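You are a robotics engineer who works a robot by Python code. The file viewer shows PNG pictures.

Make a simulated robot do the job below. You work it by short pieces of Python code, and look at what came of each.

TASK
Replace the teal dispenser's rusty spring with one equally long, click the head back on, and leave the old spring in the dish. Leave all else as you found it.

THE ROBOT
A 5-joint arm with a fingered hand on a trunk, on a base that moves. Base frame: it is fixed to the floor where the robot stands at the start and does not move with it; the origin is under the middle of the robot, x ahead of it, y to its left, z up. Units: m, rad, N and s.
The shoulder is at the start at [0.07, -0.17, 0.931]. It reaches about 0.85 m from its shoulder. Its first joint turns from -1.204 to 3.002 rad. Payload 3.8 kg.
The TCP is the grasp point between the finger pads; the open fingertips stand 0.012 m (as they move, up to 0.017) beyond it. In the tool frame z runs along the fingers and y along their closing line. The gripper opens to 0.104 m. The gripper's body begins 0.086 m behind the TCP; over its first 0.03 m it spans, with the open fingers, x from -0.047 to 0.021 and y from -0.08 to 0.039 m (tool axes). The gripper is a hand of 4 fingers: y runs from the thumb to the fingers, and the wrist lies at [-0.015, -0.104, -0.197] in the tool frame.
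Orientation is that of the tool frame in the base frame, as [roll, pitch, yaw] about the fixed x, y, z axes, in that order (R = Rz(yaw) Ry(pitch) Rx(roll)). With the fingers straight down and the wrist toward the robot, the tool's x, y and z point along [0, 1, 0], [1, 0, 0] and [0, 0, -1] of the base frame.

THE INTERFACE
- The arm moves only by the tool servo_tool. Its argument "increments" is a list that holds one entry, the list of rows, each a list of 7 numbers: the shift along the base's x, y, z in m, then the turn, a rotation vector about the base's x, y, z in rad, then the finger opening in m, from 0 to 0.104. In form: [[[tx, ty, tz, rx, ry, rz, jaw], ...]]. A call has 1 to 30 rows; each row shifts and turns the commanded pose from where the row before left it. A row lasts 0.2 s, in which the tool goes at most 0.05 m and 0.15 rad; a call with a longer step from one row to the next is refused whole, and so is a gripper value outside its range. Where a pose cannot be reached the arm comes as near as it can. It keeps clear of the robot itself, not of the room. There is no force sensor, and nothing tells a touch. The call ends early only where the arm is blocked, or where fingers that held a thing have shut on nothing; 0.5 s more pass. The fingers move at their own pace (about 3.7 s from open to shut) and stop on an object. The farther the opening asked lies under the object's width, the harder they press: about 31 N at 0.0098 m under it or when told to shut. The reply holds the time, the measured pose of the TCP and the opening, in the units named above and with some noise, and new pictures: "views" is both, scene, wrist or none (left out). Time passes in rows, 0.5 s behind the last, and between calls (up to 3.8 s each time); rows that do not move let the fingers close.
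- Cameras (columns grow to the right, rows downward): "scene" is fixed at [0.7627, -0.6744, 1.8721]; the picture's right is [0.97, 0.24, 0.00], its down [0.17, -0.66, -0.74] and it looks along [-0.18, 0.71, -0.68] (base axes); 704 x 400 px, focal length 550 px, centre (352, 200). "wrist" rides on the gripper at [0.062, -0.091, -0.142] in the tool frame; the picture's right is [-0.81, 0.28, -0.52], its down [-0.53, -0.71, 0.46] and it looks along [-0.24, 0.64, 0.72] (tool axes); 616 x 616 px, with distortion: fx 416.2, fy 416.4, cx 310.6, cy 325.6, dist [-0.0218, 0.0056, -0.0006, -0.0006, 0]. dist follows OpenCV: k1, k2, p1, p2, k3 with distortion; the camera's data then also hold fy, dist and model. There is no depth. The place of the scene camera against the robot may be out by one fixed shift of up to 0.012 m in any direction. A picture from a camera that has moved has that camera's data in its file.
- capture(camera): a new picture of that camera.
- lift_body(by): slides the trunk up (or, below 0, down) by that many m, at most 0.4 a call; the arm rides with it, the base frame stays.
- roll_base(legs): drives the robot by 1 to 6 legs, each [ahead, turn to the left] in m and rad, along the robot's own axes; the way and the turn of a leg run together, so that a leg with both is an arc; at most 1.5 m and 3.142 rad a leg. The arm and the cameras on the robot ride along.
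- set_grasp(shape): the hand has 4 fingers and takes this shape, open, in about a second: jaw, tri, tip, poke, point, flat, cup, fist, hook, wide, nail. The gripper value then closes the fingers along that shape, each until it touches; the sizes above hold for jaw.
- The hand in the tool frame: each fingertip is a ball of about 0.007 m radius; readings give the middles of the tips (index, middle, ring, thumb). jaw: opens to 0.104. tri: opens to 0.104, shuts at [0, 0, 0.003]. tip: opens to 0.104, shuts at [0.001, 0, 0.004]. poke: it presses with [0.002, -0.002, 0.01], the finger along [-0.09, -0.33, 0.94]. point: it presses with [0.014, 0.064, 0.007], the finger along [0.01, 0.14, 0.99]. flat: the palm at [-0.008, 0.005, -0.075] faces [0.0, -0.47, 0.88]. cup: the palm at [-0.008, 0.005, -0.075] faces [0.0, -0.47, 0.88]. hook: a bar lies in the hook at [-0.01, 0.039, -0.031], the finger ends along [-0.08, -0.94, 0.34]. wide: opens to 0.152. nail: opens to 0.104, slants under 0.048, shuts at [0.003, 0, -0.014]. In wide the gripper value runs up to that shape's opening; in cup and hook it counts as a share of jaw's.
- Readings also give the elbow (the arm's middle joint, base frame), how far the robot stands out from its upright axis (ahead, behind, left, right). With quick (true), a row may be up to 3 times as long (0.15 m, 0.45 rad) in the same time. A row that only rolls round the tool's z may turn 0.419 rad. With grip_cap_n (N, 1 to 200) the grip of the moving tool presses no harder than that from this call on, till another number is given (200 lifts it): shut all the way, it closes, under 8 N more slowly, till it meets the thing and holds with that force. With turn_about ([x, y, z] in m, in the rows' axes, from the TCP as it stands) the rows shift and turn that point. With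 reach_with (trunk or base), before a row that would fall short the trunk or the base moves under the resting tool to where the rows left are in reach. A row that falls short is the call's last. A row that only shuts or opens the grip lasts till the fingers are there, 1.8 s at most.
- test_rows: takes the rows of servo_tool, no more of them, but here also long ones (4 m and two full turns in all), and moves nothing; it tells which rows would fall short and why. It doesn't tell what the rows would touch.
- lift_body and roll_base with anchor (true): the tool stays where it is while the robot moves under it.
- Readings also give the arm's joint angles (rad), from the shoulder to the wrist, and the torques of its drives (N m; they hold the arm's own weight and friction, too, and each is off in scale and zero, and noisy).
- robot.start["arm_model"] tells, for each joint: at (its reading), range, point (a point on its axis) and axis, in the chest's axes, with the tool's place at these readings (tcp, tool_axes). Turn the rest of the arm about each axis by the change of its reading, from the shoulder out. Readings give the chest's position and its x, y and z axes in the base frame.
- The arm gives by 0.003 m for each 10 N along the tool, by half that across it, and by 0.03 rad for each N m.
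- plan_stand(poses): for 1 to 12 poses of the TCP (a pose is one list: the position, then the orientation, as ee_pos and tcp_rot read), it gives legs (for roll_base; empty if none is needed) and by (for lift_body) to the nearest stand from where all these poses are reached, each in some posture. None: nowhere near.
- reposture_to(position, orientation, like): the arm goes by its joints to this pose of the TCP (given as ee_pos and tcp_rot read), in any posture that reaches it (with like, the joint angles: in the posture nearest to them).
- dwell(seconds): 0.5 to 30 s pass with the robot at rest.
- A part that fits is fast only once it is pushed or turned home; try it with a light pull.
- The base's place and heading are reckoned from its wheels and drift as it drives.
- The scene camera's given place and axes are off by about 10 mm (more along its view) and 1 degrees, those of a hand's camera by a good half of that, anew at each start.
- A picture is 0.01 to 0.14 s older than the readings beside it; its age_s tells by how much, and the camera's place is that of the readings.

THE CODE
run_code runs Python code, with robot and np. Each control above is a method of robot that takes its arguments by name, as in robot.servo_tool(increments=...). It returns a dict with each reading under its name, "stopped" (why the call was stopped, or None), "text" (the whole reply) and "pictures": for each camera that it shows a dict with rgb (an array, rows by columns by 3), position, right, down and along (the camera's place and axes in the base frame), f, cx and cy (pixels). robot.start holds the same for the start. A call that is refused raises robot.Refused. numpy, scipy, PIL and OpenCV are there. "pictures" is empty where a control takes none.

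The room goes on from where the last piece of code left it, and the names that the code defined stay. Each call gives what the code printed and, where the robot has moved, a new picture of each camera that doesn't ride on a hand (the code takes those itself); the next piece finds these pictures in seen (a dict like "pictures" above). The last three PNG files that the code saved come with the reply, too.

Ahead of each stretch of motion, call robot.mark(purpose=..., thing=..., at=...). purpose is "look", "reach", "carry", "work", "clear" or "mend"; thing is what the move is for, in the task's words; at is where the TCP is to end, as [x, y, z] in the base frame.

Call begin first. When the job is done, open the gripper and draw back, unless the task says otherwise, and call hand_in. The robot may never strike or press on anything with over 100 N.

Request:
begin()

```text
The code runs in /workdir/runs/start0.
time_s: 0.0
ee_pos: [0.6282, -0.2527, 1.1521]
tcp_rot: [-3.141, -0.001, 1.57]
grip_width: 0.1036
shape: jaw
fingertips: [[0.0063, 0.0584, 0.0024], [-0.0116, 0.0582, 0.0036], [-0.0272, 0.0595, 0.0006], [0.0002, -0.0593, 0.0024]]
joint angles: [2.217, 0.157, 0.0, 0.216, 0.0, -1.787, -0.157]
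joint torques: [14.89, -1.89, -0.98, 5.18, -0.08, 0.85, 0.12]
elbow: [0.322, -0.2223, 1.1537]
trunk travel left (down, up): [-0.383, 0.557]
robot x, y, heading: [-0.0026, -0.0024, 0.001]
stands out: [0.705, 0.272, 0.309, 0.309]
chest position: [0.0008, 0.0004, 0.9303]
chest axes: [[1.0, 0.0, -0.0001], [0.0, 1.0, 0.0002], [0.0001, -0.0002, 1.0]]
at 0 s; pictures: scene
```

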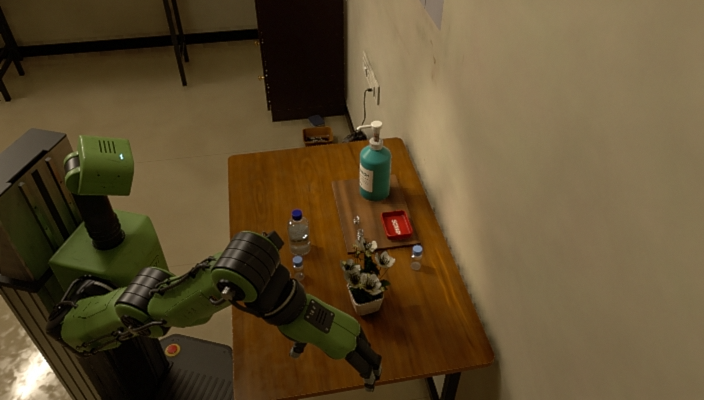

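```python
from PIL import Image
import cv2
print({k:(v if k not in('pictures',) else None) for k,v in robot.start.items()})
s=robot.capture(camera='scene'); w=robot.capture(camera='wrist')
S=s['pictures']['scene']; W=w['pictures']['wrist']
print({k:v for k,v in S.items() if k!='rgb'}); print({k:v for k,v in W.items() if k!='rgb'})
Image.fromarray(S['rgb']).crop((270,100,470,330)).resize((1000,1150),Image.LANCZOS).save('a.png')
Image.fromarray(W['rgb']).save('b.png')
```

```text
{'stopped': None, 'text': 'time_s: 0.0\nee_pos: [0.6282, -0.2527, 1.1521]\ntcp_rot: [-3.141, -0.001, 1.57]\ngrip_width: 0.1036\nshape: jaw\nfingertips: [[0.0063, 0.0584, 0.0024], [-0.0116, 0.0582, 0.0036], [-0.0272, 0.0595, 0.0006], [0.0002, -0.0593, 0.0024]]\njoint angles: [2.217, 0.157, 0.0, 0.216, 0.0, -1.787, -0.157]\njoint torques: [14.89, -1.89, -0.98, 5.18, -0.08, 0.85, 0.12]\nelbow: [0.322, -0.2223, 1.1537]\ntrunk travel left (down, up): [-0.383, 0.557]\nrobot x, y, heading: [-0.0026, -0.0024, 0.001]\nstands out: [0.705, 0.272, 0.309, 0.309]\nchest position: [0.0008, 0.0004, 0.9303]\nchest axes: [[1.0, 0.0, -0.0001], [0.0, 1.0, 0.0002], [0.0001, -0.0002, 1.0]]', 'time_s': 0.0, 'ee_pos': [0.6282, -0.2527, 1.1521], 'tcp_rot': [-3.141, -0.001, 1.57], 'grip_width': 0.1036, 'shape': 'jaw', 'fingertips': [[0.0063, 0.0584, 0.0024], [-0.0116, 0.0582, 0.0036], [-0.0272, 0.0595, 0.0006], [0.0002, -0.0593, 0.0024]], 'joint angles': [2.217, 0.157, 0.0, 0.216, 0.0, -1.787, -0.157], 'joint torques': [14.89, -1.89, -0.98, 5.18, -0.08, 0.85, 0.12], 'elbow': [0.322, -0.2223, 1.1537], 'trunk travel left (down, up)': [-0.383, 0.557], 'robot x, y, heading': [-0.0026, -0.0024, 0.001], 'stands out': [0.705, 0.272, 0.309, 0.309], 'chest position': [0.0008, 0.0004, 0.9303], 'chest axes': [[1.0, 0.0, -0.0001], [0.0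, 1.0, 0.0002], [0.0001, -0.0002, 1.0]], 'pictures': None, 'arm_model': {'at': [2.21587, 0.15691, 0.0, 0.21677, 0.0, -1.78687, -0.15691], 'range': [[-1.15192, 2.96706], [-0.40143, 2.56563], [0.0, 0.0], [0.03491, 2.51327], [0.0, 0.0], [-2.00713, 2.00713], [-3.00197, 3.00197]], 'point': [[0.0699, -0.1003, 0.0001], [0.0699, -0.1694, 0.0001], [0.1503, -0.1853, 0.0606], [0.3201, -0.2224, 0.2254], [0.4007, -0.2373, 0.2743], [0.5243, -0.2666, 0.4192], [0.5574, -0.2667, 0.3753]], 'axis': [[0.0, -1.0, 0.0002], [0.6013, -0.0001, -0.799], [0.0, 0.0, 0.0], [-0.1248, -0.9877, -0.0938], [0.0, 0.0, 0.0], [-0.1248, -0.9877, -0.0938], [0.6018, -0.0002, -0.7986]], 'slides': [False, False, False, False, False, False, False], 'tcp': [0.6288, -0.2517, 0.222], 'tool_axes': [[0.0001, 1.0, -0.0002], [1.0, -0.0001, 0.0], [0.0, -0.0002, -1.0]]}}
{'position': array([ 0.7627, -0.6744,  1.8721]), 'right': array([0.9697, 0.2442, 0.    ]), 'down': array([ 0.165 , -0.6552, -0.7372]), 'along': array([-0.18  ,  0.7149, -0.6757]), 'f': 549.5, 'cx': 352.0, 'cy': 200.0, 'age_s': 0.034}
{'position': array([ 0.5376, -0.1901,  1.2951]), 'right': array([ 0.2741, -0.8107,  0.5174]), 'down': array([-0.7128, -0.5324, -0.4565]), 'along': array([ 0.6457, -0.2437, -0.7238]), 'f': 416.2, 'cx': 310.6, 'cy': 325.6, 'fy': 416.4, 'dist': array([-0.0218,  0.0056, -0.0006, -0.0006,  0.    ]), 'model': 'radial', 'age_s': 0.04}
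at 0 s; pictures: a.png, b.png
```

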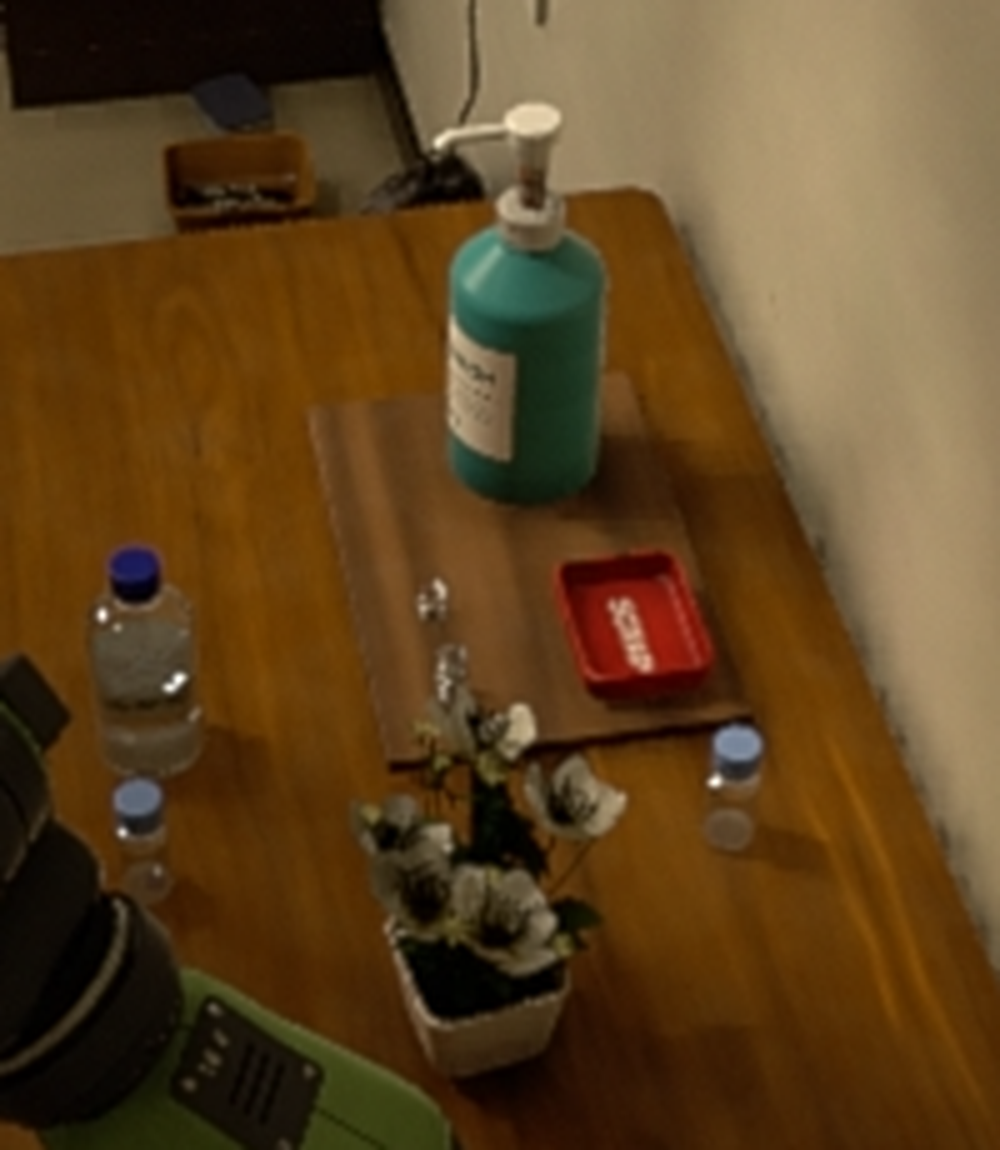

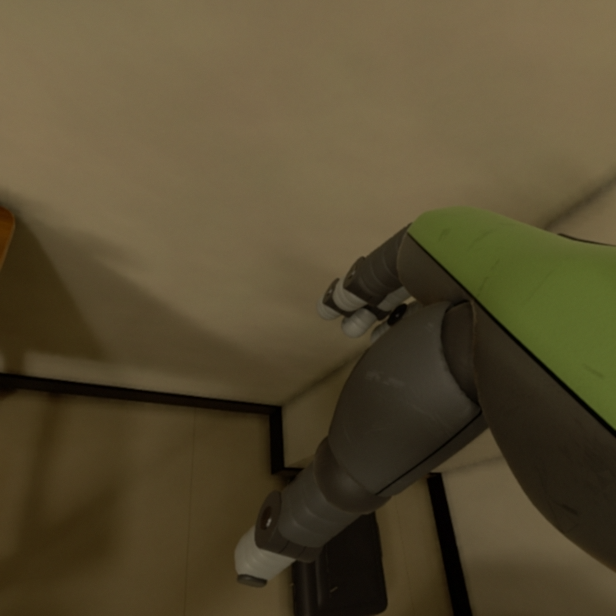

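```python
from scipy.spatial.transform import Rotation as Rot
np.set_printoptions(precision=4,suppress=True)
def ray(P,u,v):
    if 'dist' in P:
        K=np.array([[P['f'],0,P['cx']],[0,P['fy'],P['cy']],[0,0,1]])
        x,y=cv2.undistortPoints(np.array([[[u,v]]],float),K,np.array(P['dist']))[0,0]
    else:
        x=(u-P['cx'])/P['f']; y=(v-P['cy'])/P['f']
    d=np.array(P['along'])+x*np.array(P['right'])+y*np.array(P['down'])
    return np.array(P['position']),d/np.linalg.norm(d)
def onz(P,u,v,z):
    o,d=ray(P,u,v); return o+d*(z-o[2])/d[2]
def proj(P,X):
    q=np.array(X)-P['position']; c=np.array([q@P['right'],q@P['down'],q@P['along']])
    if 'dist' in P:
        K=np.array([[P['f'],0,P['cx']],[0,P['fy'],P['cy']],[0,0,1]])
        return cv2.projectPoints(c[None],np.zeros(3),np.zeros(3),K,np.array(P['dist']))[0][0,0]
    return np.array([P['cx']+P['f']*c[0]/c[2],P['cy']+P['f']*c[1]/c[2]])
def tri(obs):
    A=np.zeros((3,3));b=np.zeros(3);rs=[ray(*o) for o in obs]
    for o,d in rs:
        M=np.eye(3)-np.outer(d,d);A+=M;b+=M@o
    X=np.linalg.solve(A,b)
    return X,[round(float(np.linalg.norm(np.cross(X-o,d))),4) for o,d in rs]
def avg(cam,n=8):
    ps=[robot.capture(camera=cam)['pictures'][cam] for i in range(n)]
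    P=dict(ps[-1]); P['rgb']=np.mean([p['rgb'].astype(float) for p in ps],0).round().astype(np.uint8)
    for k in('position','right','down','along'): P[k]=np.mean([p[k] for p in ps],0)
    return P
from PIL import ImageDraw
def crop(P,box,sc,name,gain=1.0,grid=10,pts=()):
    a=np.clip(255*(P['rgb']/255.)**(1/gain),0,255).astype(np.uint8)
    im=Image.fromarray(a).crop(box).resize((int((box[2]-box[0])*sc),int((box[3]-box[1])*sc)),Image.BICUBIC)
    d=ImageDraw.Draw(im)
    if grid:
        for u in range(-(-box[0]//grid)*grid,box[2],grid):
            x=(u+.5-box[0])*sc; d.line([(x,0),(x,8)],fill=(255,255,0)); d.text((x+2,8),str(u),fill=(255,255,0))
        for v in range(-(-box[1]//grid)*grid,box[3],grid):
            y=(v+.5-box[1])*sc; d.line([(0,y),(8,y)],fill=(255,255,0)); d.text((10,y-4),str(v),fill=(255,255,0))
    for p in pts:
        u,v=proj(P,p) if len(p)==3 else p
        x=(u+.5-box[0])*sc;y=(v+.5-box[1])*sc; d.ellipse([x-1.5,y-1.5,x+1.5,y+1.5],fill=(255,0,255))
    im.save(name)
S0=avg('scene',10); W0=W
print(tri([(S0,494,362),(W0,14,212)]))
crop(S0,(325,190,425,270),11,'a.png',1.4)
crop(S0,(345,110,405,205),11,'b.png',1.4)
print(robot.capture(camera='scene')['text'])
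```

```text
(array([0.9197, 0.0933, 0.7132]), [0.0075, 0.0075])
taken
at 0 s; pictures: a.png, b.png
```

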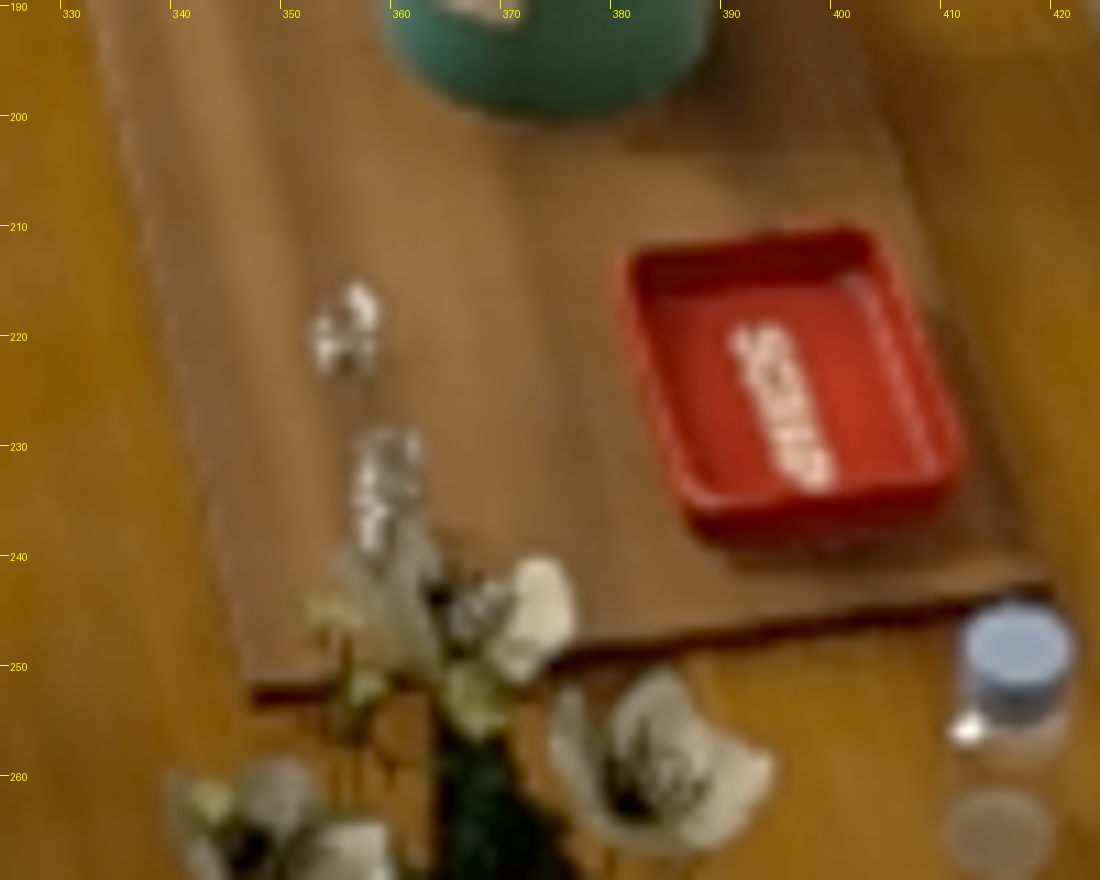

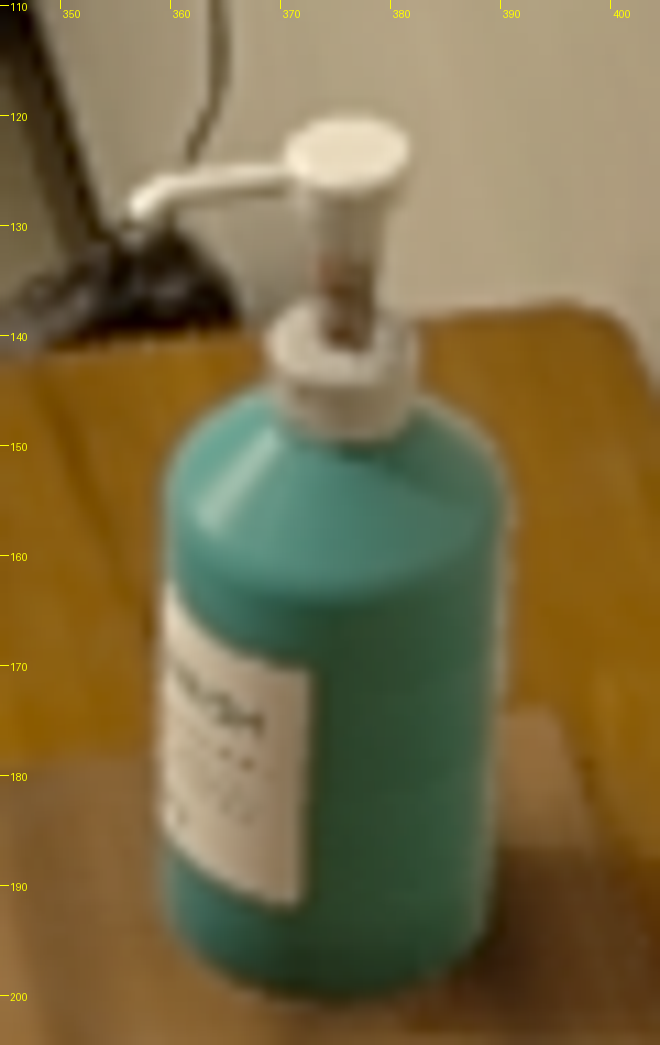

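```python
for z in (0.70,0.74):
  print(z)
  for n,(u,v) in dict(disp=(374,190),sp1=(355.5,222),sp2=(359,238),sp3=(367,246),dish=(397,227),b1=(347.5,252),b2=(420,242),b3=(395,174),b4=(332,181),bottle=(300,247),vial=(299,276),vial2=(416,265),plant=(367,308),t1=(494,362),t2=(400,137),t3=(228,156),t4=(234,395),vial3=(294,354)).items():
    print(n,onz(S0,u,v,z))
  b=onz(S0,374,190,z)
  for n,(u,v) in dict(top=(376,123.5),collar=(375.5,140.5)).items():
    o,d=ray(S0,u,v); t=(b[1]-o[1])/d[1]; print(n,o+t*d)
crop(S0,(220,190,500,400),4,'a.png',1.4,20)
```

```text
0.7
disp [0.5075 0.6292 0.7   ]
sp1 [0.4848 0.4728 0.7   ]
sp2 [0.5107 0.4106 0.7   ]
sp3 [0.5406 0.3853 0.7   ]
dish [0.6104 0.4825 0.7   ]
b1 [0.4917 0.349  0.7   ]
b2 [0.6868 0.4384 0.7   ]
b3 [0.558  0.7249 0.7   ]
b4 [0.3643 0.6391 0.7   ]
bottle [0.3539 0.3343 0.7   ]
vial [0.3848 0.231  0.7   ]
vial2 [0.6897 0.3486 0.7   ]
plant [0.5897 0.1723 0.7   ]
t1 [0.9192 0.0932 0.7   ]
t2 [0.5363 0.9342 0.7   ]
t3 [-0.0204  0.6794  0.7   ]
t4 [ 0.3504 -0.1367  0.7   ]
vial3 [ 0.449  -0.0029  0.7   ]
top [0.5063 0.6292 0.9575]
collar [0.5067 0.6292 0.8966]
0.74
disp [0.5162 0.5847 0.74  ]
sp1 [0.4943 0.4336 0.74  ]
sp2 [0.5193 0.3736 0.74  ]
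sp3 [0.5482 0.3492 0.74  ]
dish [0.6156 0.443  0.74  ]
b1 [0.501  0.3141 0.74  ]
b2 [0.6894 0.4005 0.74  ]
b3 [0.565  0.6771 0.74  ]
b4 [0.3779 0.5943 0.74  ]
bottle [0.3679 0.2999 0.74  ]
vial [0.3977 0.2001 0.74  ]
vial2 [0.6922 0.3137 0.74  ]
plant [0.5956 0.1434 0.74  ]
t1 [0.9138 0.067  0.74  ]
t2 [0.544  0.8793 0.74  ]
t3 [0.0063 0.6332 0.74  ]
t4 [ 0.3645 -0.1551  0.74  ]
vial3 [ 0.4597 -0.0258  0.74  ]
top [0.5151 0.5847 0.9887]
collar [0.5154 0.5847 0.9299]
at 0 s; pictures: a.png
```

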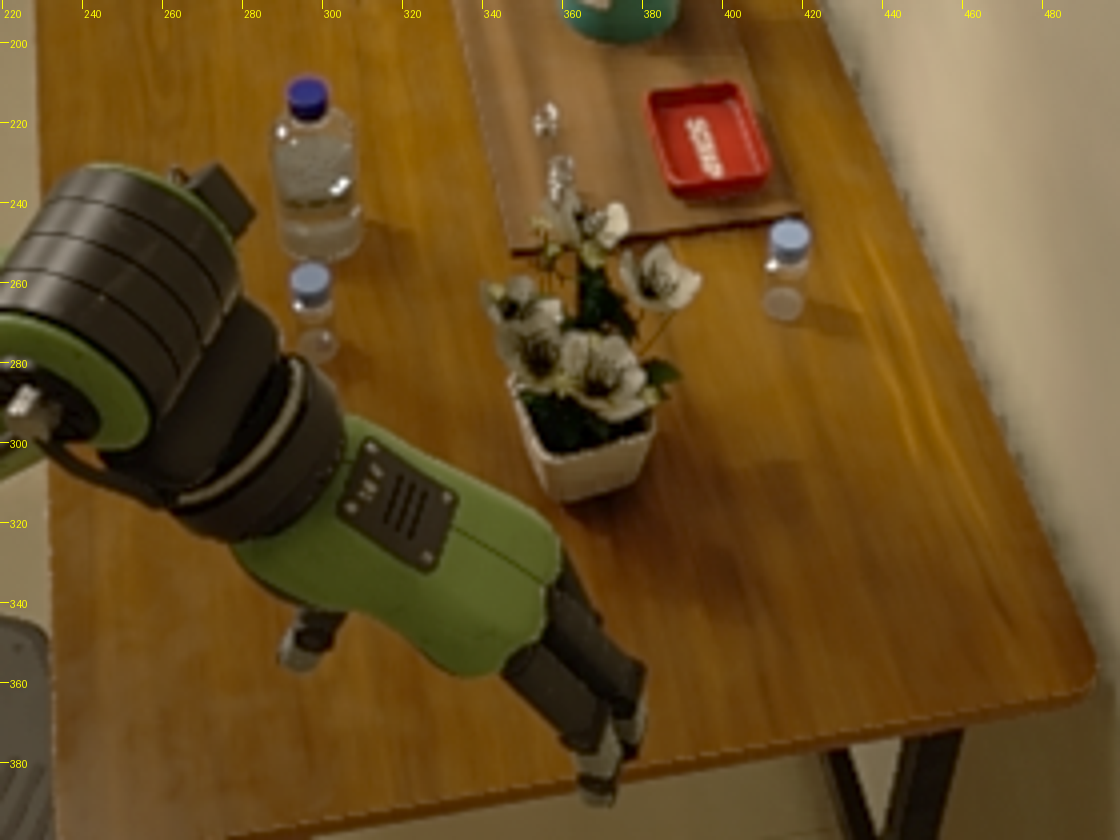

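```python
crop(S0,(0,110,300,400),4,'a.png',2.0,20,pts=[(0,0,0),(0,0,0.2),(0,0,.72),(0,0,.93)]+[(0.3*np.cos(a),0.3*np.sin(a),0.2) for a in np.arange(0,6.28,0.1)])
crop(S0,(200,330,520,400),4,'b.png',2.0,20)
def rpy(yaw): return [-np.pi,0,np.pi/2+yaw]
for yaw in (0.43,0.7,0.95):
    r=robot.plan_stand(poses=[[0.51,0.61,1.04]+rpy(yaw),[0.51,0.61,0.93]+rpy(yaw),[0.49,0.45,0.75]+rpy(yaw),[0.613,0.46,0.77]+rpy(yaw)])
    print(r)
    r=robot.plan_stand(poses=[[0.51,0.61,1.04]+rpy(yaw),[0.51,0.61,0.93]+rpy(yaw)])
    print(r)
```

```text
{'stopped': None, 'text': 'legs: None\nby: None', 'legs': None, 'by': None, 'pictures': {}}
{'stopped': None, 'text': 'legs: [[0.0, -0.983], [-0.2704, 0.0], [0.0, 2.03]]\nby: 0.3', 'legs': [[0.0, -0.983], [-0.2704, 0.0], [0.0, 2.03]], 'by': 0.3, 'pictures': {}}
{'stopped': None, 'text': 'legs: None\nby: None', 'legs': None, 'by': None, 'pictures': {}}
{'stopped': None, 'text': 'legs: [[0.0, -1.571], [-0.225, 0.0], [0.0, 2.618]]\nby: 0.3', 'legs': [[0.0, -1.571], [-0.225, 0.0], [0.0, 2.618]], 'by': 0.3, 'pictures': {}}
{'stopped': None, 'text': 'legs: None\nby: None', 'legs': None, 'by': None, 'pictures': {}}
{'stopped': None, 'text': 'legs: [[0.0, 1.25], [0.2372, 0.0], [0.0, -0.202]]\nby: 0.4', 'legs': [[0.0, 1.25], [0.2372, 0.0], [0.0, -0.202]], 'by': 0.4, 'pictures': {}}
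at 0 s; pictures: scene, a.png, b.png
```

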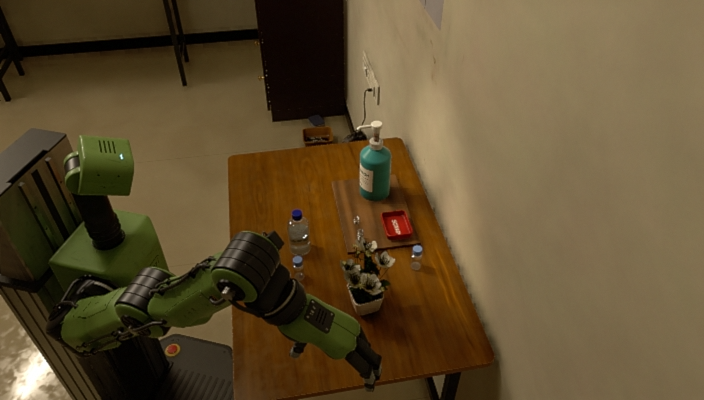

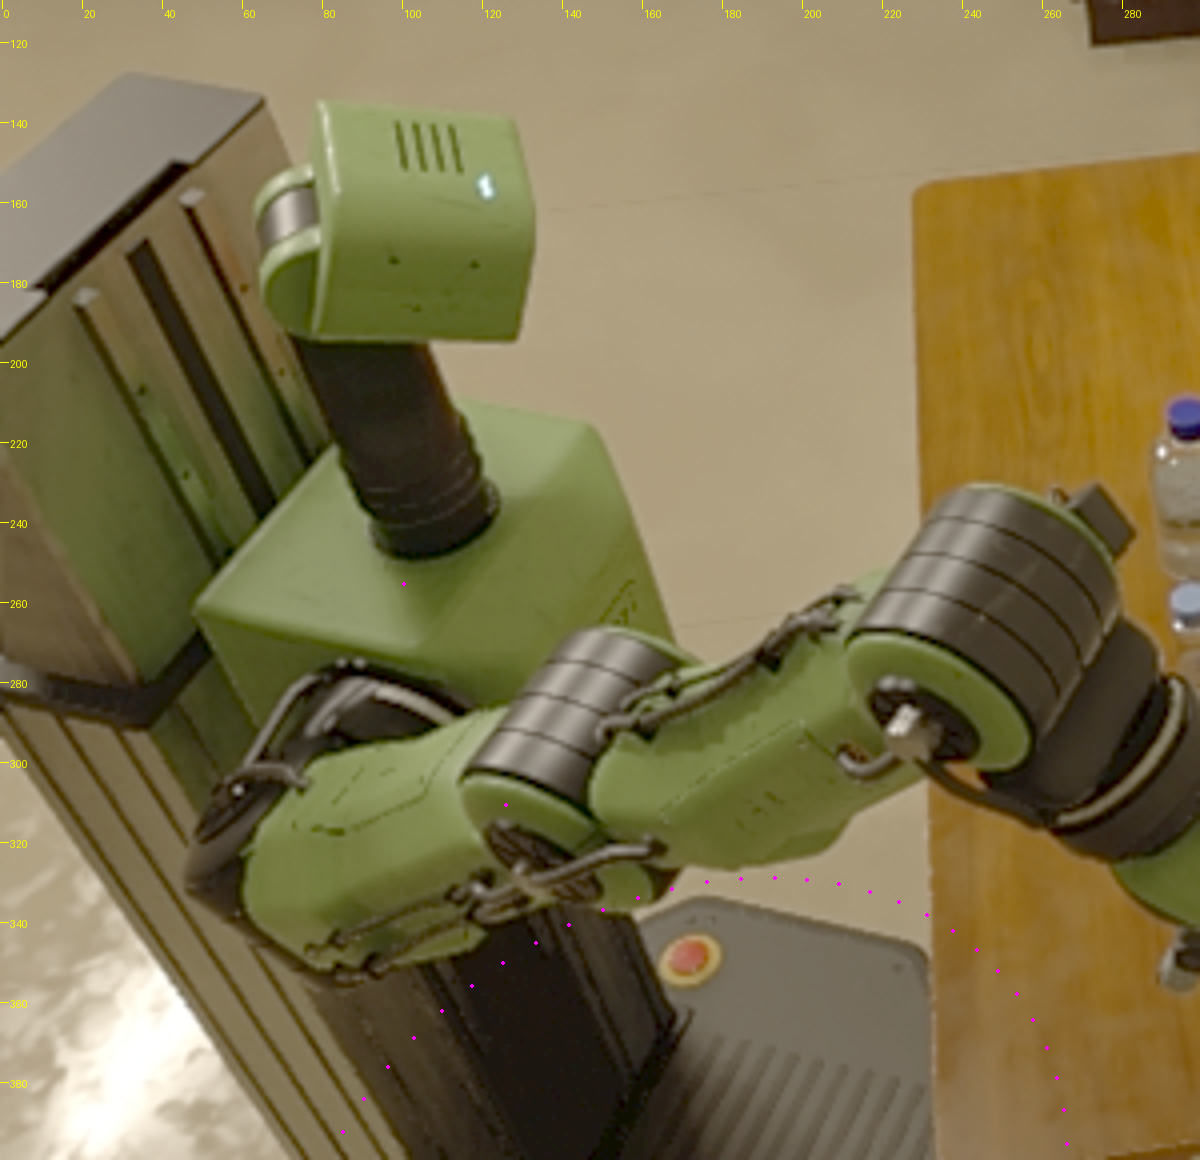

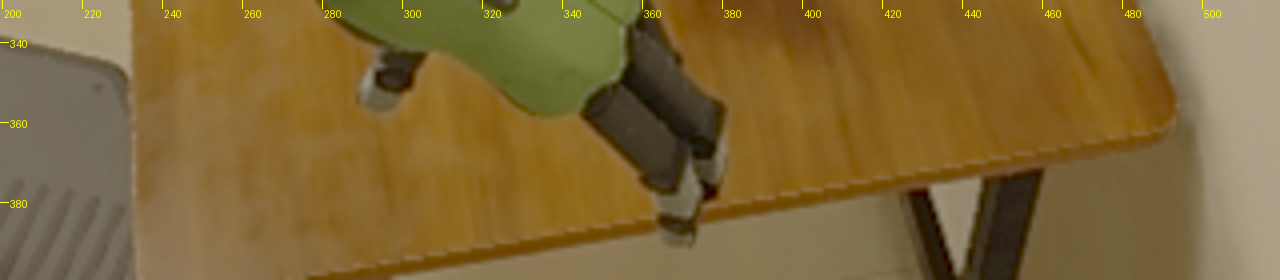

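```python
from scipy.optimize import least_squares
AM=robot.start['arm_model']; JI=[0,1,3,5,6]
AT=np.array(AM['at']);PT=np.array(AM['point']);AX=np.array(AM['axis']);RG=np.array(AM['range'])[JI]
T0=np.array(AM['tool_axes']).T
def fk(q,full=False):
    R=np.eye(3);t=np.zeros(3);pts=[]
    for k,j in enumerate(JI):
        pts.append(R@PT[j]+t)
        Rj=Rot.from_rotvec(AX[j]/np.linalg.norm(AX[j])*(q[k]-AT[j])).as_matrix()
        t=t+R@(PT[j]-Rj@PT[j]);R=R@Rj
    p=R@np.array(AM['tcp'])+t
    return (p,R@T0,pts) if full else (p,R@T0)
def Rz(a): return Rot.from_rotvec([0,0,a]).as_matrix()
def ikdown(p,stand,q0=None,zdir=(0,0,-1)):
    # stand: x,y,z,heading of the chest
    C=np.array(stand[:3]);H=Rz(stand[3]); pl=H.T@(np.array(p)-C); zl=H.T@np.array(zdir,float)
    def f(q):
        a,R=fk(q); return np.r_[a-pl,0.3*(R[:,2]-zl)]
    r=least_squares(f,q0 if q0 is not None else [0.8,0,1.0,-1.2,0],bounds=(RG[:,0],RG[:,1]))
    a,R,pts=fk(r.x,True);R=H@R
    return dict(q=r.x,err=np.linalg.norm(r.fun),yaw=np.arctan2(R[1,1],R[0,1]),R=R,elbow=H@pts[2]+C,wrist=H@pts[3]+C)
zt=0.72
print('base corner',onz(S0,231,348,0.2),onz(S0,175,334,0.2),'column',onz(S0,170,367,0.2))
print('chest',onz(S0,148,216,0.98),onz(S0,103,272,0.98),onz(S0,48,260,0.98))
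print('nozzle',onz(S0,359,126.5,0.966)-onz(S0,376,125.3,0.966))
for nm,b,t in [('bottle',(300,247),(296.5,211)),('plant',(367,308),(372,243))]:
    B=onz(S0,*b,zt);o,d=ray(S0,*t);print(nm,B,o+d*(B[1]-o[1])/d[1])
tg=dict(head=(0.512,0.60,0.97),up=(0.512,0.60,1.04),sp1=(0.49,0.445,0.77),sp2=(0.517,0.383,0.77),sp3=(0.546,0.358,.77),dish=(0.614,0.453,0.78),park=(0.47,0.51,0.76))
for st in [(0.04,0.09,1.2,0.8),(0.04,0.12,1.25,0.8),(0.04,0.12,1.3,0.85),(0.03,0.15,1.3,0.75),(0.06,0.12,1.3,0.9),(-0.18,0.62,1.25,0.43)]:
    print(st)
    for n,p in tg.items():
        r=ikdown(p,st);print('  ',n,r['q'],round(r['err'],4),'yaw-x\'',round(np.degrees(r['yaw'])-24.5),r['elbow'],r['wrist'])
```

```text
base corner [0.095  0.2526 0.2   ] [-0.121   0.2569  0.2   ] column [-0.0755  0.1338  0.2   ]
chest [0.0779 0.1    0.98  ] [ 0.0722 -0.0756  0.98  ] [-0.0613 -0.0748  0.98  ]
nozzle [-0.0458 -0.0177  0.    ]
bottle [0.3609 0.3171 0.72  ] [0.3606 0.3171 0.8611]
plant [0.5927 0.1579 0.72  ] [0.5996 0.1579 0.9645]
(0.04, 0.09, 1.2, 0.8)
   head [ 0.9626 -0.2732  1.173  -1.5236 -0.2588] 0.0 yaw-x' 46 [0.3432 0.2905 1.0376] [0.4916 0.4964 1.1672]
   up [ 1.0915 -0.277   1.1754 -1.6476 -0.2109] 0.0 yaw-x' 45 [0.355  0.3045 1.0757] [0.4898 0.4968 1.2372]
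   sp1 [ 0.2983 -0.1568  1.657  -1.3282 -0.2505] 0.0 yaw-x' 36 [0.2606 0.15   0.8882] [0.4508 0.347  0.9672]
   sp2 [ 0.2099 -0.0357  1.7967 -1.3617 -0.0578] 0.0 yaw-x' 24 [0.271  0.102  0.8744] [0.4596 0.2944 0.9672]
   sp3 [ 0.2112  0.0469  1.7942 -1.3613  0.0764] 0.0 yaw-x' 17 [0.2914 0.0828 0.8747] [0.478  0.2772 0.9672]
   dish [ 0.5587  0.007   1.29   -1.2029  0.0101] 0.0 yaw-x' 21 [0.3548 0.1675 0.9279] [0.5509 0.3684 0.9772]
   park [ 0.4155 -0.2424  1.4171 -1.2318 -0.3732] 0.0 yaw-x' 44 [0.2634 0.1937 0.9105] [0.4463 0.4071 0.9572]
(0.04, 0.12, 1.25, 0.8)
   head [ 0.8069 -0.2501  1.3068 -1.5038 -0.2883] 0.0 yaw-x' 45 [0.3297 0.2958 1.0439] [0.4896 0.4968 1.1672]
   up [ 0.924  -0.2566  1.3453 -1.6553 -0.2568] 0.0 yaw-x' 45 [0.3434 0.3129 1.0758] [0.4894 0.4969 1.2372]
   sp1 [ 0.1956 -0.1147  1.6276 -1.1871 -0.1874] 0.0 yaw-x' 31 [0.2483 0.147  0.925 ] [0.4435 0.3502 0.9672]
   sp2 [ 0.1083  0.0094  1.7479 -1.2105  0.0158] 0.0 yaw-x' 21 [0.2586 0.0973 0.9158] [0.4537 0.2985 0.9672]
   sp3 [ 0.1121  0.0903  1.7386 -1.2108  0.1497] 0.0 yaw-x' 14 [0.279  0.079  0.9174] [0.4734 0.2814 0.9672]
   dish [ 0.4671  0.0404  1.266  -1.0885  0.0602] 0.0 yaw-x' 18 [0.3449 0.1711 0.9605] [0.5464 0.3719 0.9772]
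   park [ 0.3153 -0.2052  1.4031 -1.105  -0.3275] 0.0 yaw-x' 40 [0.252  0.1944 0.9432] [0.4389 0.4091 0.9572]
(0.04, 0.12, 1.3, 0.85)
   head [ 0.7168 -0.1922  1.3072 -1.4015 -0.2415] 0.0 yaw-x' 43 [0.3239 0.2848 1.0683] [0.4851 0.4979 1.1672]
   up [ 0.8157 -0.1998  1.3829 -1.5753 -0.2278] 0.0 yaw-x' 43 [0.3361 0.3025 1.0936] [0.4859 0.4977 1.2372]
   sp1 [ 0.1607 -0.0572  1.5032 -1.0205 -0.0938] 0.0 yaw-x' 29 [0.2539 0.1362 0.9702] [0.4399 0.3521 0.9672]
   sp2 [ 0.0668  0.0603  1.6193 -1.0429  0.1003] 0.0 yaw-x' 19 [0.2632 0.0863 0.9639] [0.452  0.2998 0.9672]
   sp3 [ 0.0682  0.1355  1.6084 -1.0438  0.2261] 0.0 yaw-x' 13 [0.2825 0.0698 0.9665] [0.4725 0.2822 0.9672]
   dish [ 0.4383  0.0866  1.1321 -0.9302  0.1306] 0.0 yaw-x' 16 [0.3479 0.1693 1.0064] [0.5444 0.3736 0.9772]
   park [ 0.2938 -0.1456  1.2718 -0.9359 -0.2327] 0.0 yaw-x' 37 [0.2593 0.1876 0.9871] [0.4339 0.4108 0.9572]
(0.03, 0.15, 1.3, 0.75)
   head [ 0.7034 -0.2584  1.3142 -1.4149 -0.3296] 0.0 yaw-x' 43 [0.3093 0.2973 1.0689] [0.4866 0.4975 1.1672]
   up [ 0.8036 -0.2687  1.3888 -1.5884 -0.311 ] 0.0 yaw-x' 44 [0.3226 0.3143 1.0942] [0.4877 0.4973 1.2372]
   sp1 [ 0.1568 -0.1054  1.503  -1.0221 -0.1732] 0.0 yaw-x' 27 [0.2323 0.1556 0.9712] [0.4372 0.3536 0.9672]
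   sp2 [ 0.0767  0.0137  1.6097 -1.0408  0.023 ] 0.0 yaw-x' 17 [0.2405 0.1081 0.9639] [0.4491 0.3021 0.9672]
   sp3 [ 0.0872  0.088   1.5923 -1.0392  0.1462] 0.0 yaw-x' 11 [0.2601 0.092  0.9657] [0.47   0.2847 0.9672]
   dish [ 0.4544  0.033   1.1111 -0.9206  0.0494] 0.0 yaw-x' 15 [0.3327 0.1851 1.0082] [0.5434 0.3745 0.9772]
   park [ 0.2781 -0.1951  1.2816 -0.9431 -0.3147] 0.0 yaw-x' 36 [0.2395 0.2035 0.9879] [0.4318 0.4116 0.9572]
(0.06, 0.12, 1.3, 0.9)
   head [ 0.6637 -0.1703  1.4136 -1.4506 -0.2235] 0.0 yaw-x' 43 [0.3337 0.2849 1.0547] [0.4865 0.4976 1.1672]
   up [ 0.7686 -0.177   1.4863 -1.6278 -0.2117] 0.0 yaw-x' 44 [0.347  0.3052 1.0804] [0.4874 0.4973 1.2372]
   sp1 [ 0.1005 -0.0384  1.5801 -1.0359 -0.0633] 0.0 yaw-x' 30 [0.2654 0.1272 0.9655] [0.4418 0.3511 0.9672]
   sp2 [ 0.0005  0.0843  1.6933 -1.0527  0.1406] 0.0 yaw-x' 21 [0.2771 0.0749 0.9618] [0.4538 0.2984 0.9672]
   sp3 [-0.0035  0.1641  1.6859 -1.0549  0.2751] 0.0 yaw-x' 14 [0.2973 0.0572 0.965 ] [0.474  0.2807 0.9672]
   dish [ 0.3575  0.1161  1.2538 -0.9757  0.1815] 0.0 yaw-x' 16 [0.3576 0.1591 0.9945] [0.5448 0.3733 0.9772]
   park [ 0.2349 -0.1298  1.3588 -0.9605 -0.2105] 0.0 yaw-x' 38 [0.2684 0.1806 0.9795] [0.4358 0.4101 0.9572]
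(-0.18, 0.62, 1.25, 0.43)
   head [ 0.6354  0.2915  1.6393 -1.6877  0.3947] 0.0 yaw-x' -28 [0.1919 0.4968 1.0059] [0.4067 0.5921 1.1672]
   up [ 0.7727  0.2988  1.6738 -1.8546  0.358 ] 0.0 yaw-x' -29 [0.221  0.5075 1.0384] [0.4067 0.5926 1.2372]
   sp1 [ 0.2593  0.4883  1.3801 -1.2121  0.8536] 0.0 yaw-x' -50 [0.1164 0.3943 0.9679] [0.3892 0.4767 0.9672]
   sp2 [ 0.3518  0.5572  1.1749 -1.1806  0.9703] 0.0 yaw-x' -61 [0.1445 0.3849 0.9898] [0.4244 0.4337 0.9672]
   sp3 [ 0.4756  0.5707  0.9545 -1.0777  0.9243] 0.0 yaw-x' -63 [0.1735 0.3939 1.0097] [0.4547 0.4111 0.9672]
   dish [ 0.8289  0.434   0.475  -0.7659  0.4918] 0.0 yaw-x' -42 [0.2383 0.4684 1.0638] [0.5098 0.47   0.9772]
   park [ 0.2232  0.3867  1.4614 -1.1641  0.6577] 0.0 yaw-x' -37 [0.097  0.4198 0.95  ] [0.3646 0.5174 0.9572]
at 0 s; pictures: none, as the robot has not moved
```

```python
for L in (0.08,0.12):
  for h in (1.25,1.3):
    st=(L*np.cos(1.08),L*np.sin(1.08),h,1.08);print(st)
    for n,p in tg.items():
        r=ikdown(p,st);print('  ',n,r['q'],round(r['err'],4),'yaw-x\'',round(np.degrees(r['yaw'])-24.5),r['elbow'],r['wrist'])
```

```text
(np.float64(0.0377062691338992), np.float64(0.0705566245507958), 1.25, 1.08)
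   head [ 0.7975  0.0238  1.3629 -1.5149  0.0278] 0.0 yaw-x' 35 [0.3514 0.281  1.0342] [0.472  0.5023 1.1672]
   up [ 0.9157  0.0245  1.4001 -1.6703  0.0249] 0.0 yaw-x' 35 [0.3628 0.3017 1.0668] [0.472  0.5023 1.2372]
   sp1 [ 0.1713  0.1355  1.6566 -1.1958  0.2232] 0.0 yaw-x' 26 [0.3013 0.107  0.9237] [0.4347 0.3551 0.9672]
   sp2 [ 0.0542  0.2636  1.7747 -1.2341  0.4472] 0.0 yaw-x' 16 [0.3204 0.0524 0.9244] [0.4466 0.3042 0.9672]
   sp3 [ 0.0387  0.3433  1.7658 -1.2486  0.5934] 0.0 yaw-x' 8 [0.3407 0.0354 0.9318] [0.4662 0.2888 0.9672]
   dish [ 0.4068  0.284   1.3062 -1.1302  0.442 ] 0.0 yaw-x' 10 [0.3776 0.1452 0.9625] [0.5364 0.3813 0.9772]
   park [ 0.3112  0.0343  1.4374 -1.1037  0.0545] 0.0 yaw-x' 34 [0.2926 0.1633 0.9361] [0.4286 0.4129 0.9572]
(np.float64(0.0377062691338992), np.float64(0.0705566245507958), 1.3, 1.08)
   head [ 0.7314  0.0231  1.3017 -1.3876  0.0288] 0.0 yaw-x' 35 [0.3442 0.268  1.0672] [0.4721 0.5022 1.1672]
   up [ 0.8284  0.0241  1.3791 -1.5621  0.0272] 0.0 yaw-x' 35 [0.3546 0.2867 1.0924] [0.472  0.5023 1.2372]
   sp1 [ 0.1609  0.1244  1.4945 -1.0211  0.2051] 0.0 yaw-x' 27 [0.2964 0.1058 0.9723] [0.4363 0.3541 0.9672]
   sp2 [ 0.0413  0.2408  1.6152 -1.0525  0.4073] 0.0 yaw-x' 18 [0.3119 0.0522 0.9719] [0.4497 0.3016 0.9672]
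   sp3 [ 0.0261  0.3142  1.607  -1.0605  0.5393] 0.0 yaw-x' 11 [0.3306 0.0364 0.9781] [0.47   0.2847 0.9672]
   dish [ 0.4103  0.2643  1.1274 -0.946   0.4095] 0.0 yaw-x' 12 [0.3727 0.1498 1.0114] [0.539  0.3787 0.9772]
   park [ 0.3137  0.0316  1.2581 -0.9268  0.0502] 0.0 yaw-x' 35 [0.2922 0.1644 0.9864] [0.429  0.4127 0.9572]
(np.float64(0.0565594037008488), np.float64(0.1058349368261937), 1.25, 1.08)
   head [ 0.6921  0.0264  1.5767 -1.6235  0.0339] 0.0 yaw-x' 35 [0.3597 0.2945 1.0077] [0.4716 0.5025 1.1672]
   up [ 0.8227  0.027   1.6118 -1.7891  0.0307] 0.0 yaw-x' 35 [0.3738 0.3205 1.0409] [0.4716 0.5025 1.2372]
   sp1 [ 0.0544  0.1508  1.8004 -1.2251  0.2522] 0.0 yaw-x' 25 [0.3065 0.1057 0.9165] [0.4339 0.3555 0.9672]
   sp2 [-0.0656  0.2941  1.9025 -1.2501  0.5016] 0.0 yaw-x' 15 [0.3296 0.0485 0.9239] [0.4457 0.3051 0.9672]
   sp3 [-0.0835  0.382   1.8915 -1.2666  0.6656] 0.0 yaw-x' 7 [0.3521 0.0308 0.9337] [0.4649 0.2903 0.9672]
   dish [ 0.2795  0.3123  1.4903 -1.2023  0.5132] 0.0 yaw-x' 8 [0.3864 0.1421 0.9477] [0.5339 0.3841 0.9772]
   park [ 0.1907  0.038   1.6057 -1.1518  0.0623] 0.0 yaw-x' 34 [0.2943 0.1639 0.9226] [0.4283 0.413  0.9572]
(np.float64(0.0565594037008488), np.float64(0.1058349368261937), 1.3, 1.08)
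   head [ 0.6165  0.0256  1.5198 -1.491   0.0349] 0.0 yaw-x' 35 [0.3505 0.2779 1.0403] [0.4717 0.5024 1.1672]
   up [ 0.7267  0.0266  1.592  -1.6734  0.0332] 0.0 yaw-x' 35 [0.3636 0.3018 1.0661] [0.4716 0.5025 1.2372]
   sp1 [ 0.0403  0.1375  1.6409 -1.0486  0.2298] 0.0 yaw-x' 26 [0.3003 0.1037 0.9652] [0.4358 0.3544 0.9672]
   sp2 [-0.08    0.2667  1.7428 -1.0641  0.452 ] 0.0 yaw-x' 17 [0.3194 0.0483 0.9713] [0.4492 0.302  0.9672]
   sp3 [-0.0976  0.3474  1.7324 -1.0718  0.5983] 0.0 yaw-x' 11 [0.3401 0.0316 0.9795] [0.4694 0.2853 0.9672]
   dish [ 0.2721  0.2895  1.3277 -1.0205  0.4747] 0.0 yaw-x' 10 [0.3791 0.1442 0.9946] [0.5369 0.3808 0.9772]
   park [ 0.1856  0.0348  1.4367 -0.9775  0.0571] 0.0 yaw-x' 34 [0.2926 0.1629 0.9721] [0.4288 0.4128 0.9572]
at 0 s; pictures: none, as the robot has not moved
```

```python
robot.mark(purpose='reach',thing="the dispenser's head",at=[0.512,0.60,0.97])
r=robot.roll_base(legs=[[0,1.08],[0.09,0]])
print(r['text'])
W1=avg('wrist',6); Image.fromarray(W1['rgb']).save('a.png')
```

```text
time_s: 4.1
ee_pos: [0.5602, 0.5185, 1.1515]
tcp_rot: [-3.14, 0.0, 2.657]
grip_width: 0.1036
shape: jaw
fingertips: [[0.0063, 0.0584, 0.0024], [-0.0116, 0.0582, 0.0036], [-0.0272, 0.0595, 0.0006], [0.0002, -0.0593, 0.0024]]
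joint angles: [2.215, 0.157, 0.0, 0.216, 0.0, -1.787, -0.157]
joint torques: [14.91, -2.05, -0.83, 5.14, -0.1, 0.83, 0.12]
elbow: [0.387, 0.2608, 1.1582]
trunk travel left (down, up): [-0.383, 0.557]
robot x, y, heading: [0.0416, 0.0808, 1.087]
stands out: [0.706, 0.272, 0.309, 0.309]
chest position: [0.0428, 0.08, 0.9312]
chest axes: [[0.4667, 0.8844, -0.0009], [-0.8844, 0.4667, 0.0002], [0.0006, 0.0007, 1.0]]
at 4 s; pictures: scene, a.png
```

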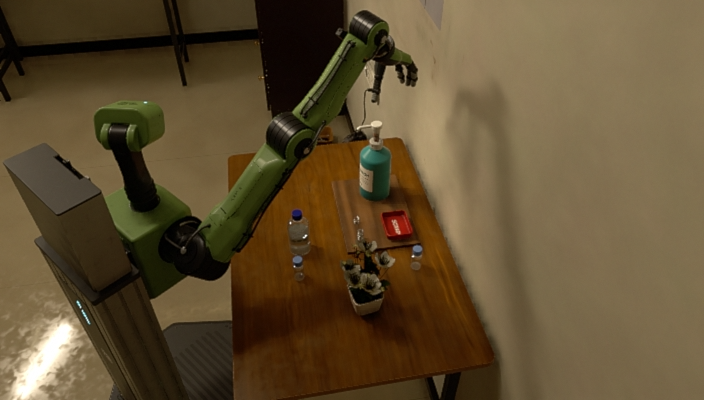

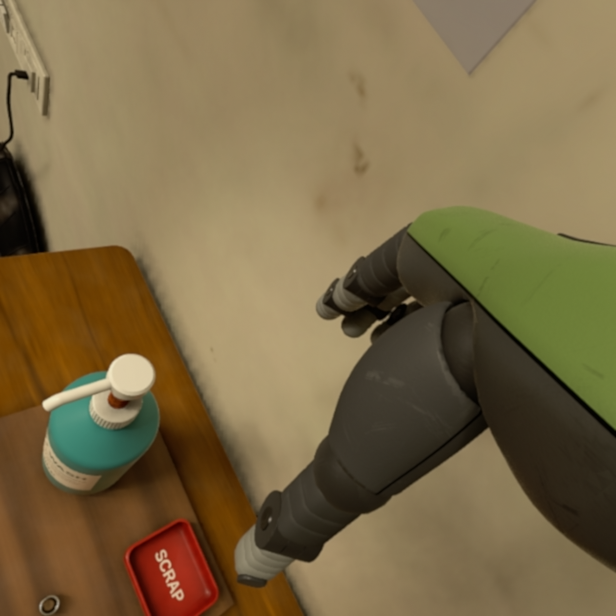

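```python
r1=r
S1=avg('scene',8)
crop(W1,(20,340,180,510),6,'a.png',1.2)
crop(W1,(0,490,260,616),4,'b.png',1.3)
def TR(r): return np.array(r['ee_pos']),Rot.from_euler('xyz',r['tcp_rot']).as_matrix()
p,R=TR(r1)
crop(S1,(350,50,430,135),10,'c.png',1.5,pts=[p+R@np.array(t) for t in r1['fingertips']])
print(W1['position'])
print('top',tri([(S1,376,123.5),(W1,131,374)]))
print('board corner',tri([(S1,420,242),(W1,233,601)]))
print('sp1',tri([(S1,356,217),(W1,48,605)]))
```

```text
[0.4613 0.4687 1.2928]
top (array([0.5128, 0.5969, 0.9802]), [0.0001, 0.0001])
board corner (array([0.6881, 0.4149, 0.7245]), [0.0004, 0.0004])
sp1 (array([0.4906, 0.4461, 0.7476]), [0.002, 0.002])
at 4 s; pictures: a.png, b.png, c.png
```

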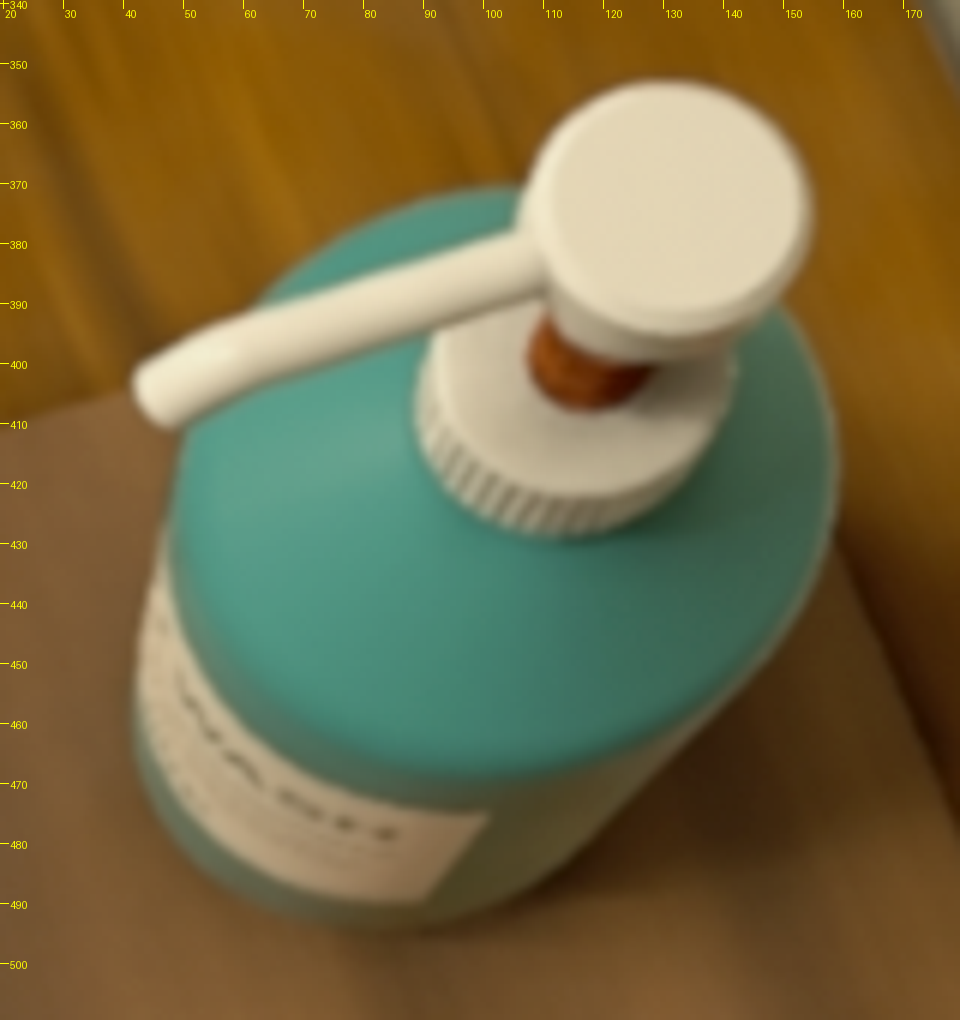

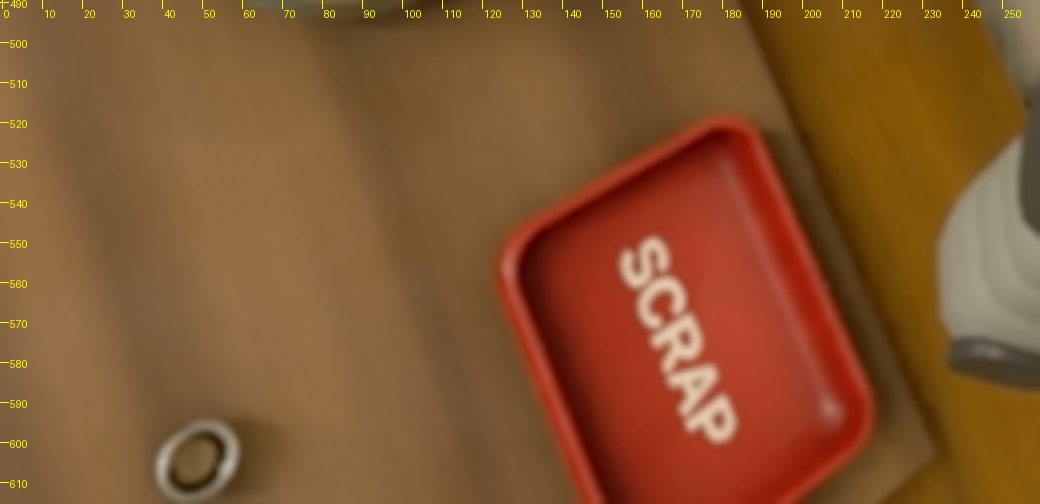

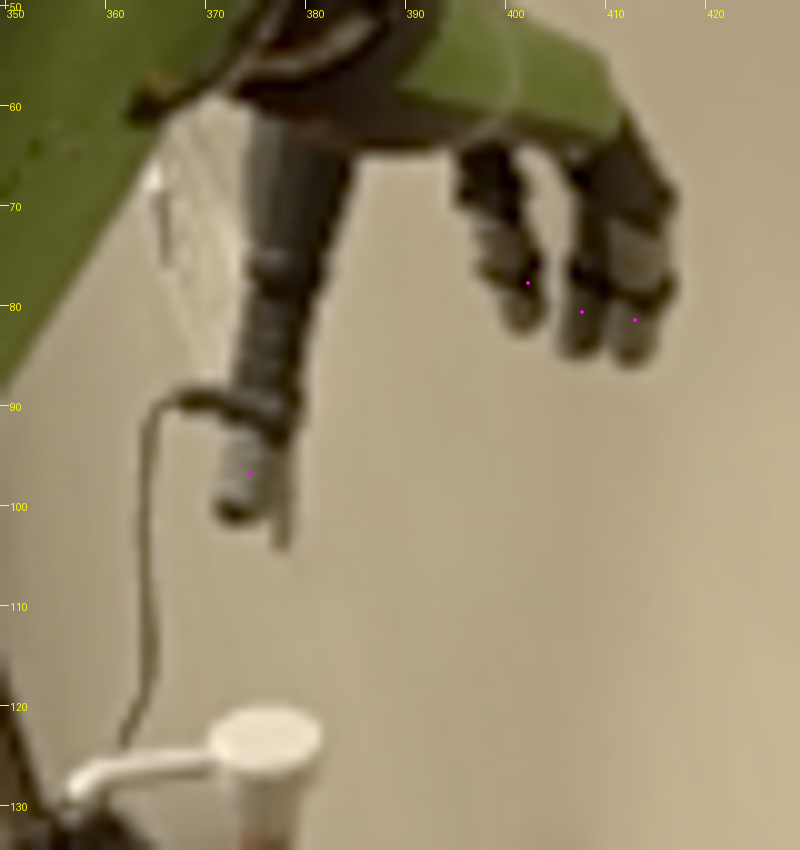

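```python
robot.mark(purpose='reach',thing="the dispenser's head",at=[0.513,0.598,0.975])
r=robot.lift_body(by=0.35,anchor=True)
print(r['text'])
W2=avg('wrist',6); Image.fromarray(W2['rgb']).save('a.png'); r2=r
```

```text
time_s: 4.7
ee_pos: [0.5574, 0.5183, 1.1529]
tcp_rot: [-3.14, 0.0, 2.657]
grip_width: 0.1036
shape: jaw
fingertips: [[0.0063, 0.0584, 0.0024], [-0.0116, 0.0582, 0.0036], [-0.0272, 0.0595, 0.0006], [0.0002, -0.0593, 0.0024]]
joint angles: [2.217, 0.157, 0.0, 0.216, 0.0, -1.787, -0.157]
joint torques: [14.61, -2.15, -1.07, 5.6, -0.06, 0.84, 0.11]
elbow: [0.387, 0.2608, 1.1582]
out of reach, approached as far as the arm can: row 1
trunk travel left (down, up): [-0.384, 0.556]
robot x, y, heading: [0.0415, 0.0807, 1.087]
stands out: [0.705, 0.272, 0.309, 0.309]
chest position: [0.0424, 0.0807, 0.9311]
chest axes: [[0.4666, 0.8845, 0.0], [-0.8845, 0.4666, 0.0002], [0.0002, -0.0001, 1.0]]
at 5 s; pictures: scene, a.png
```

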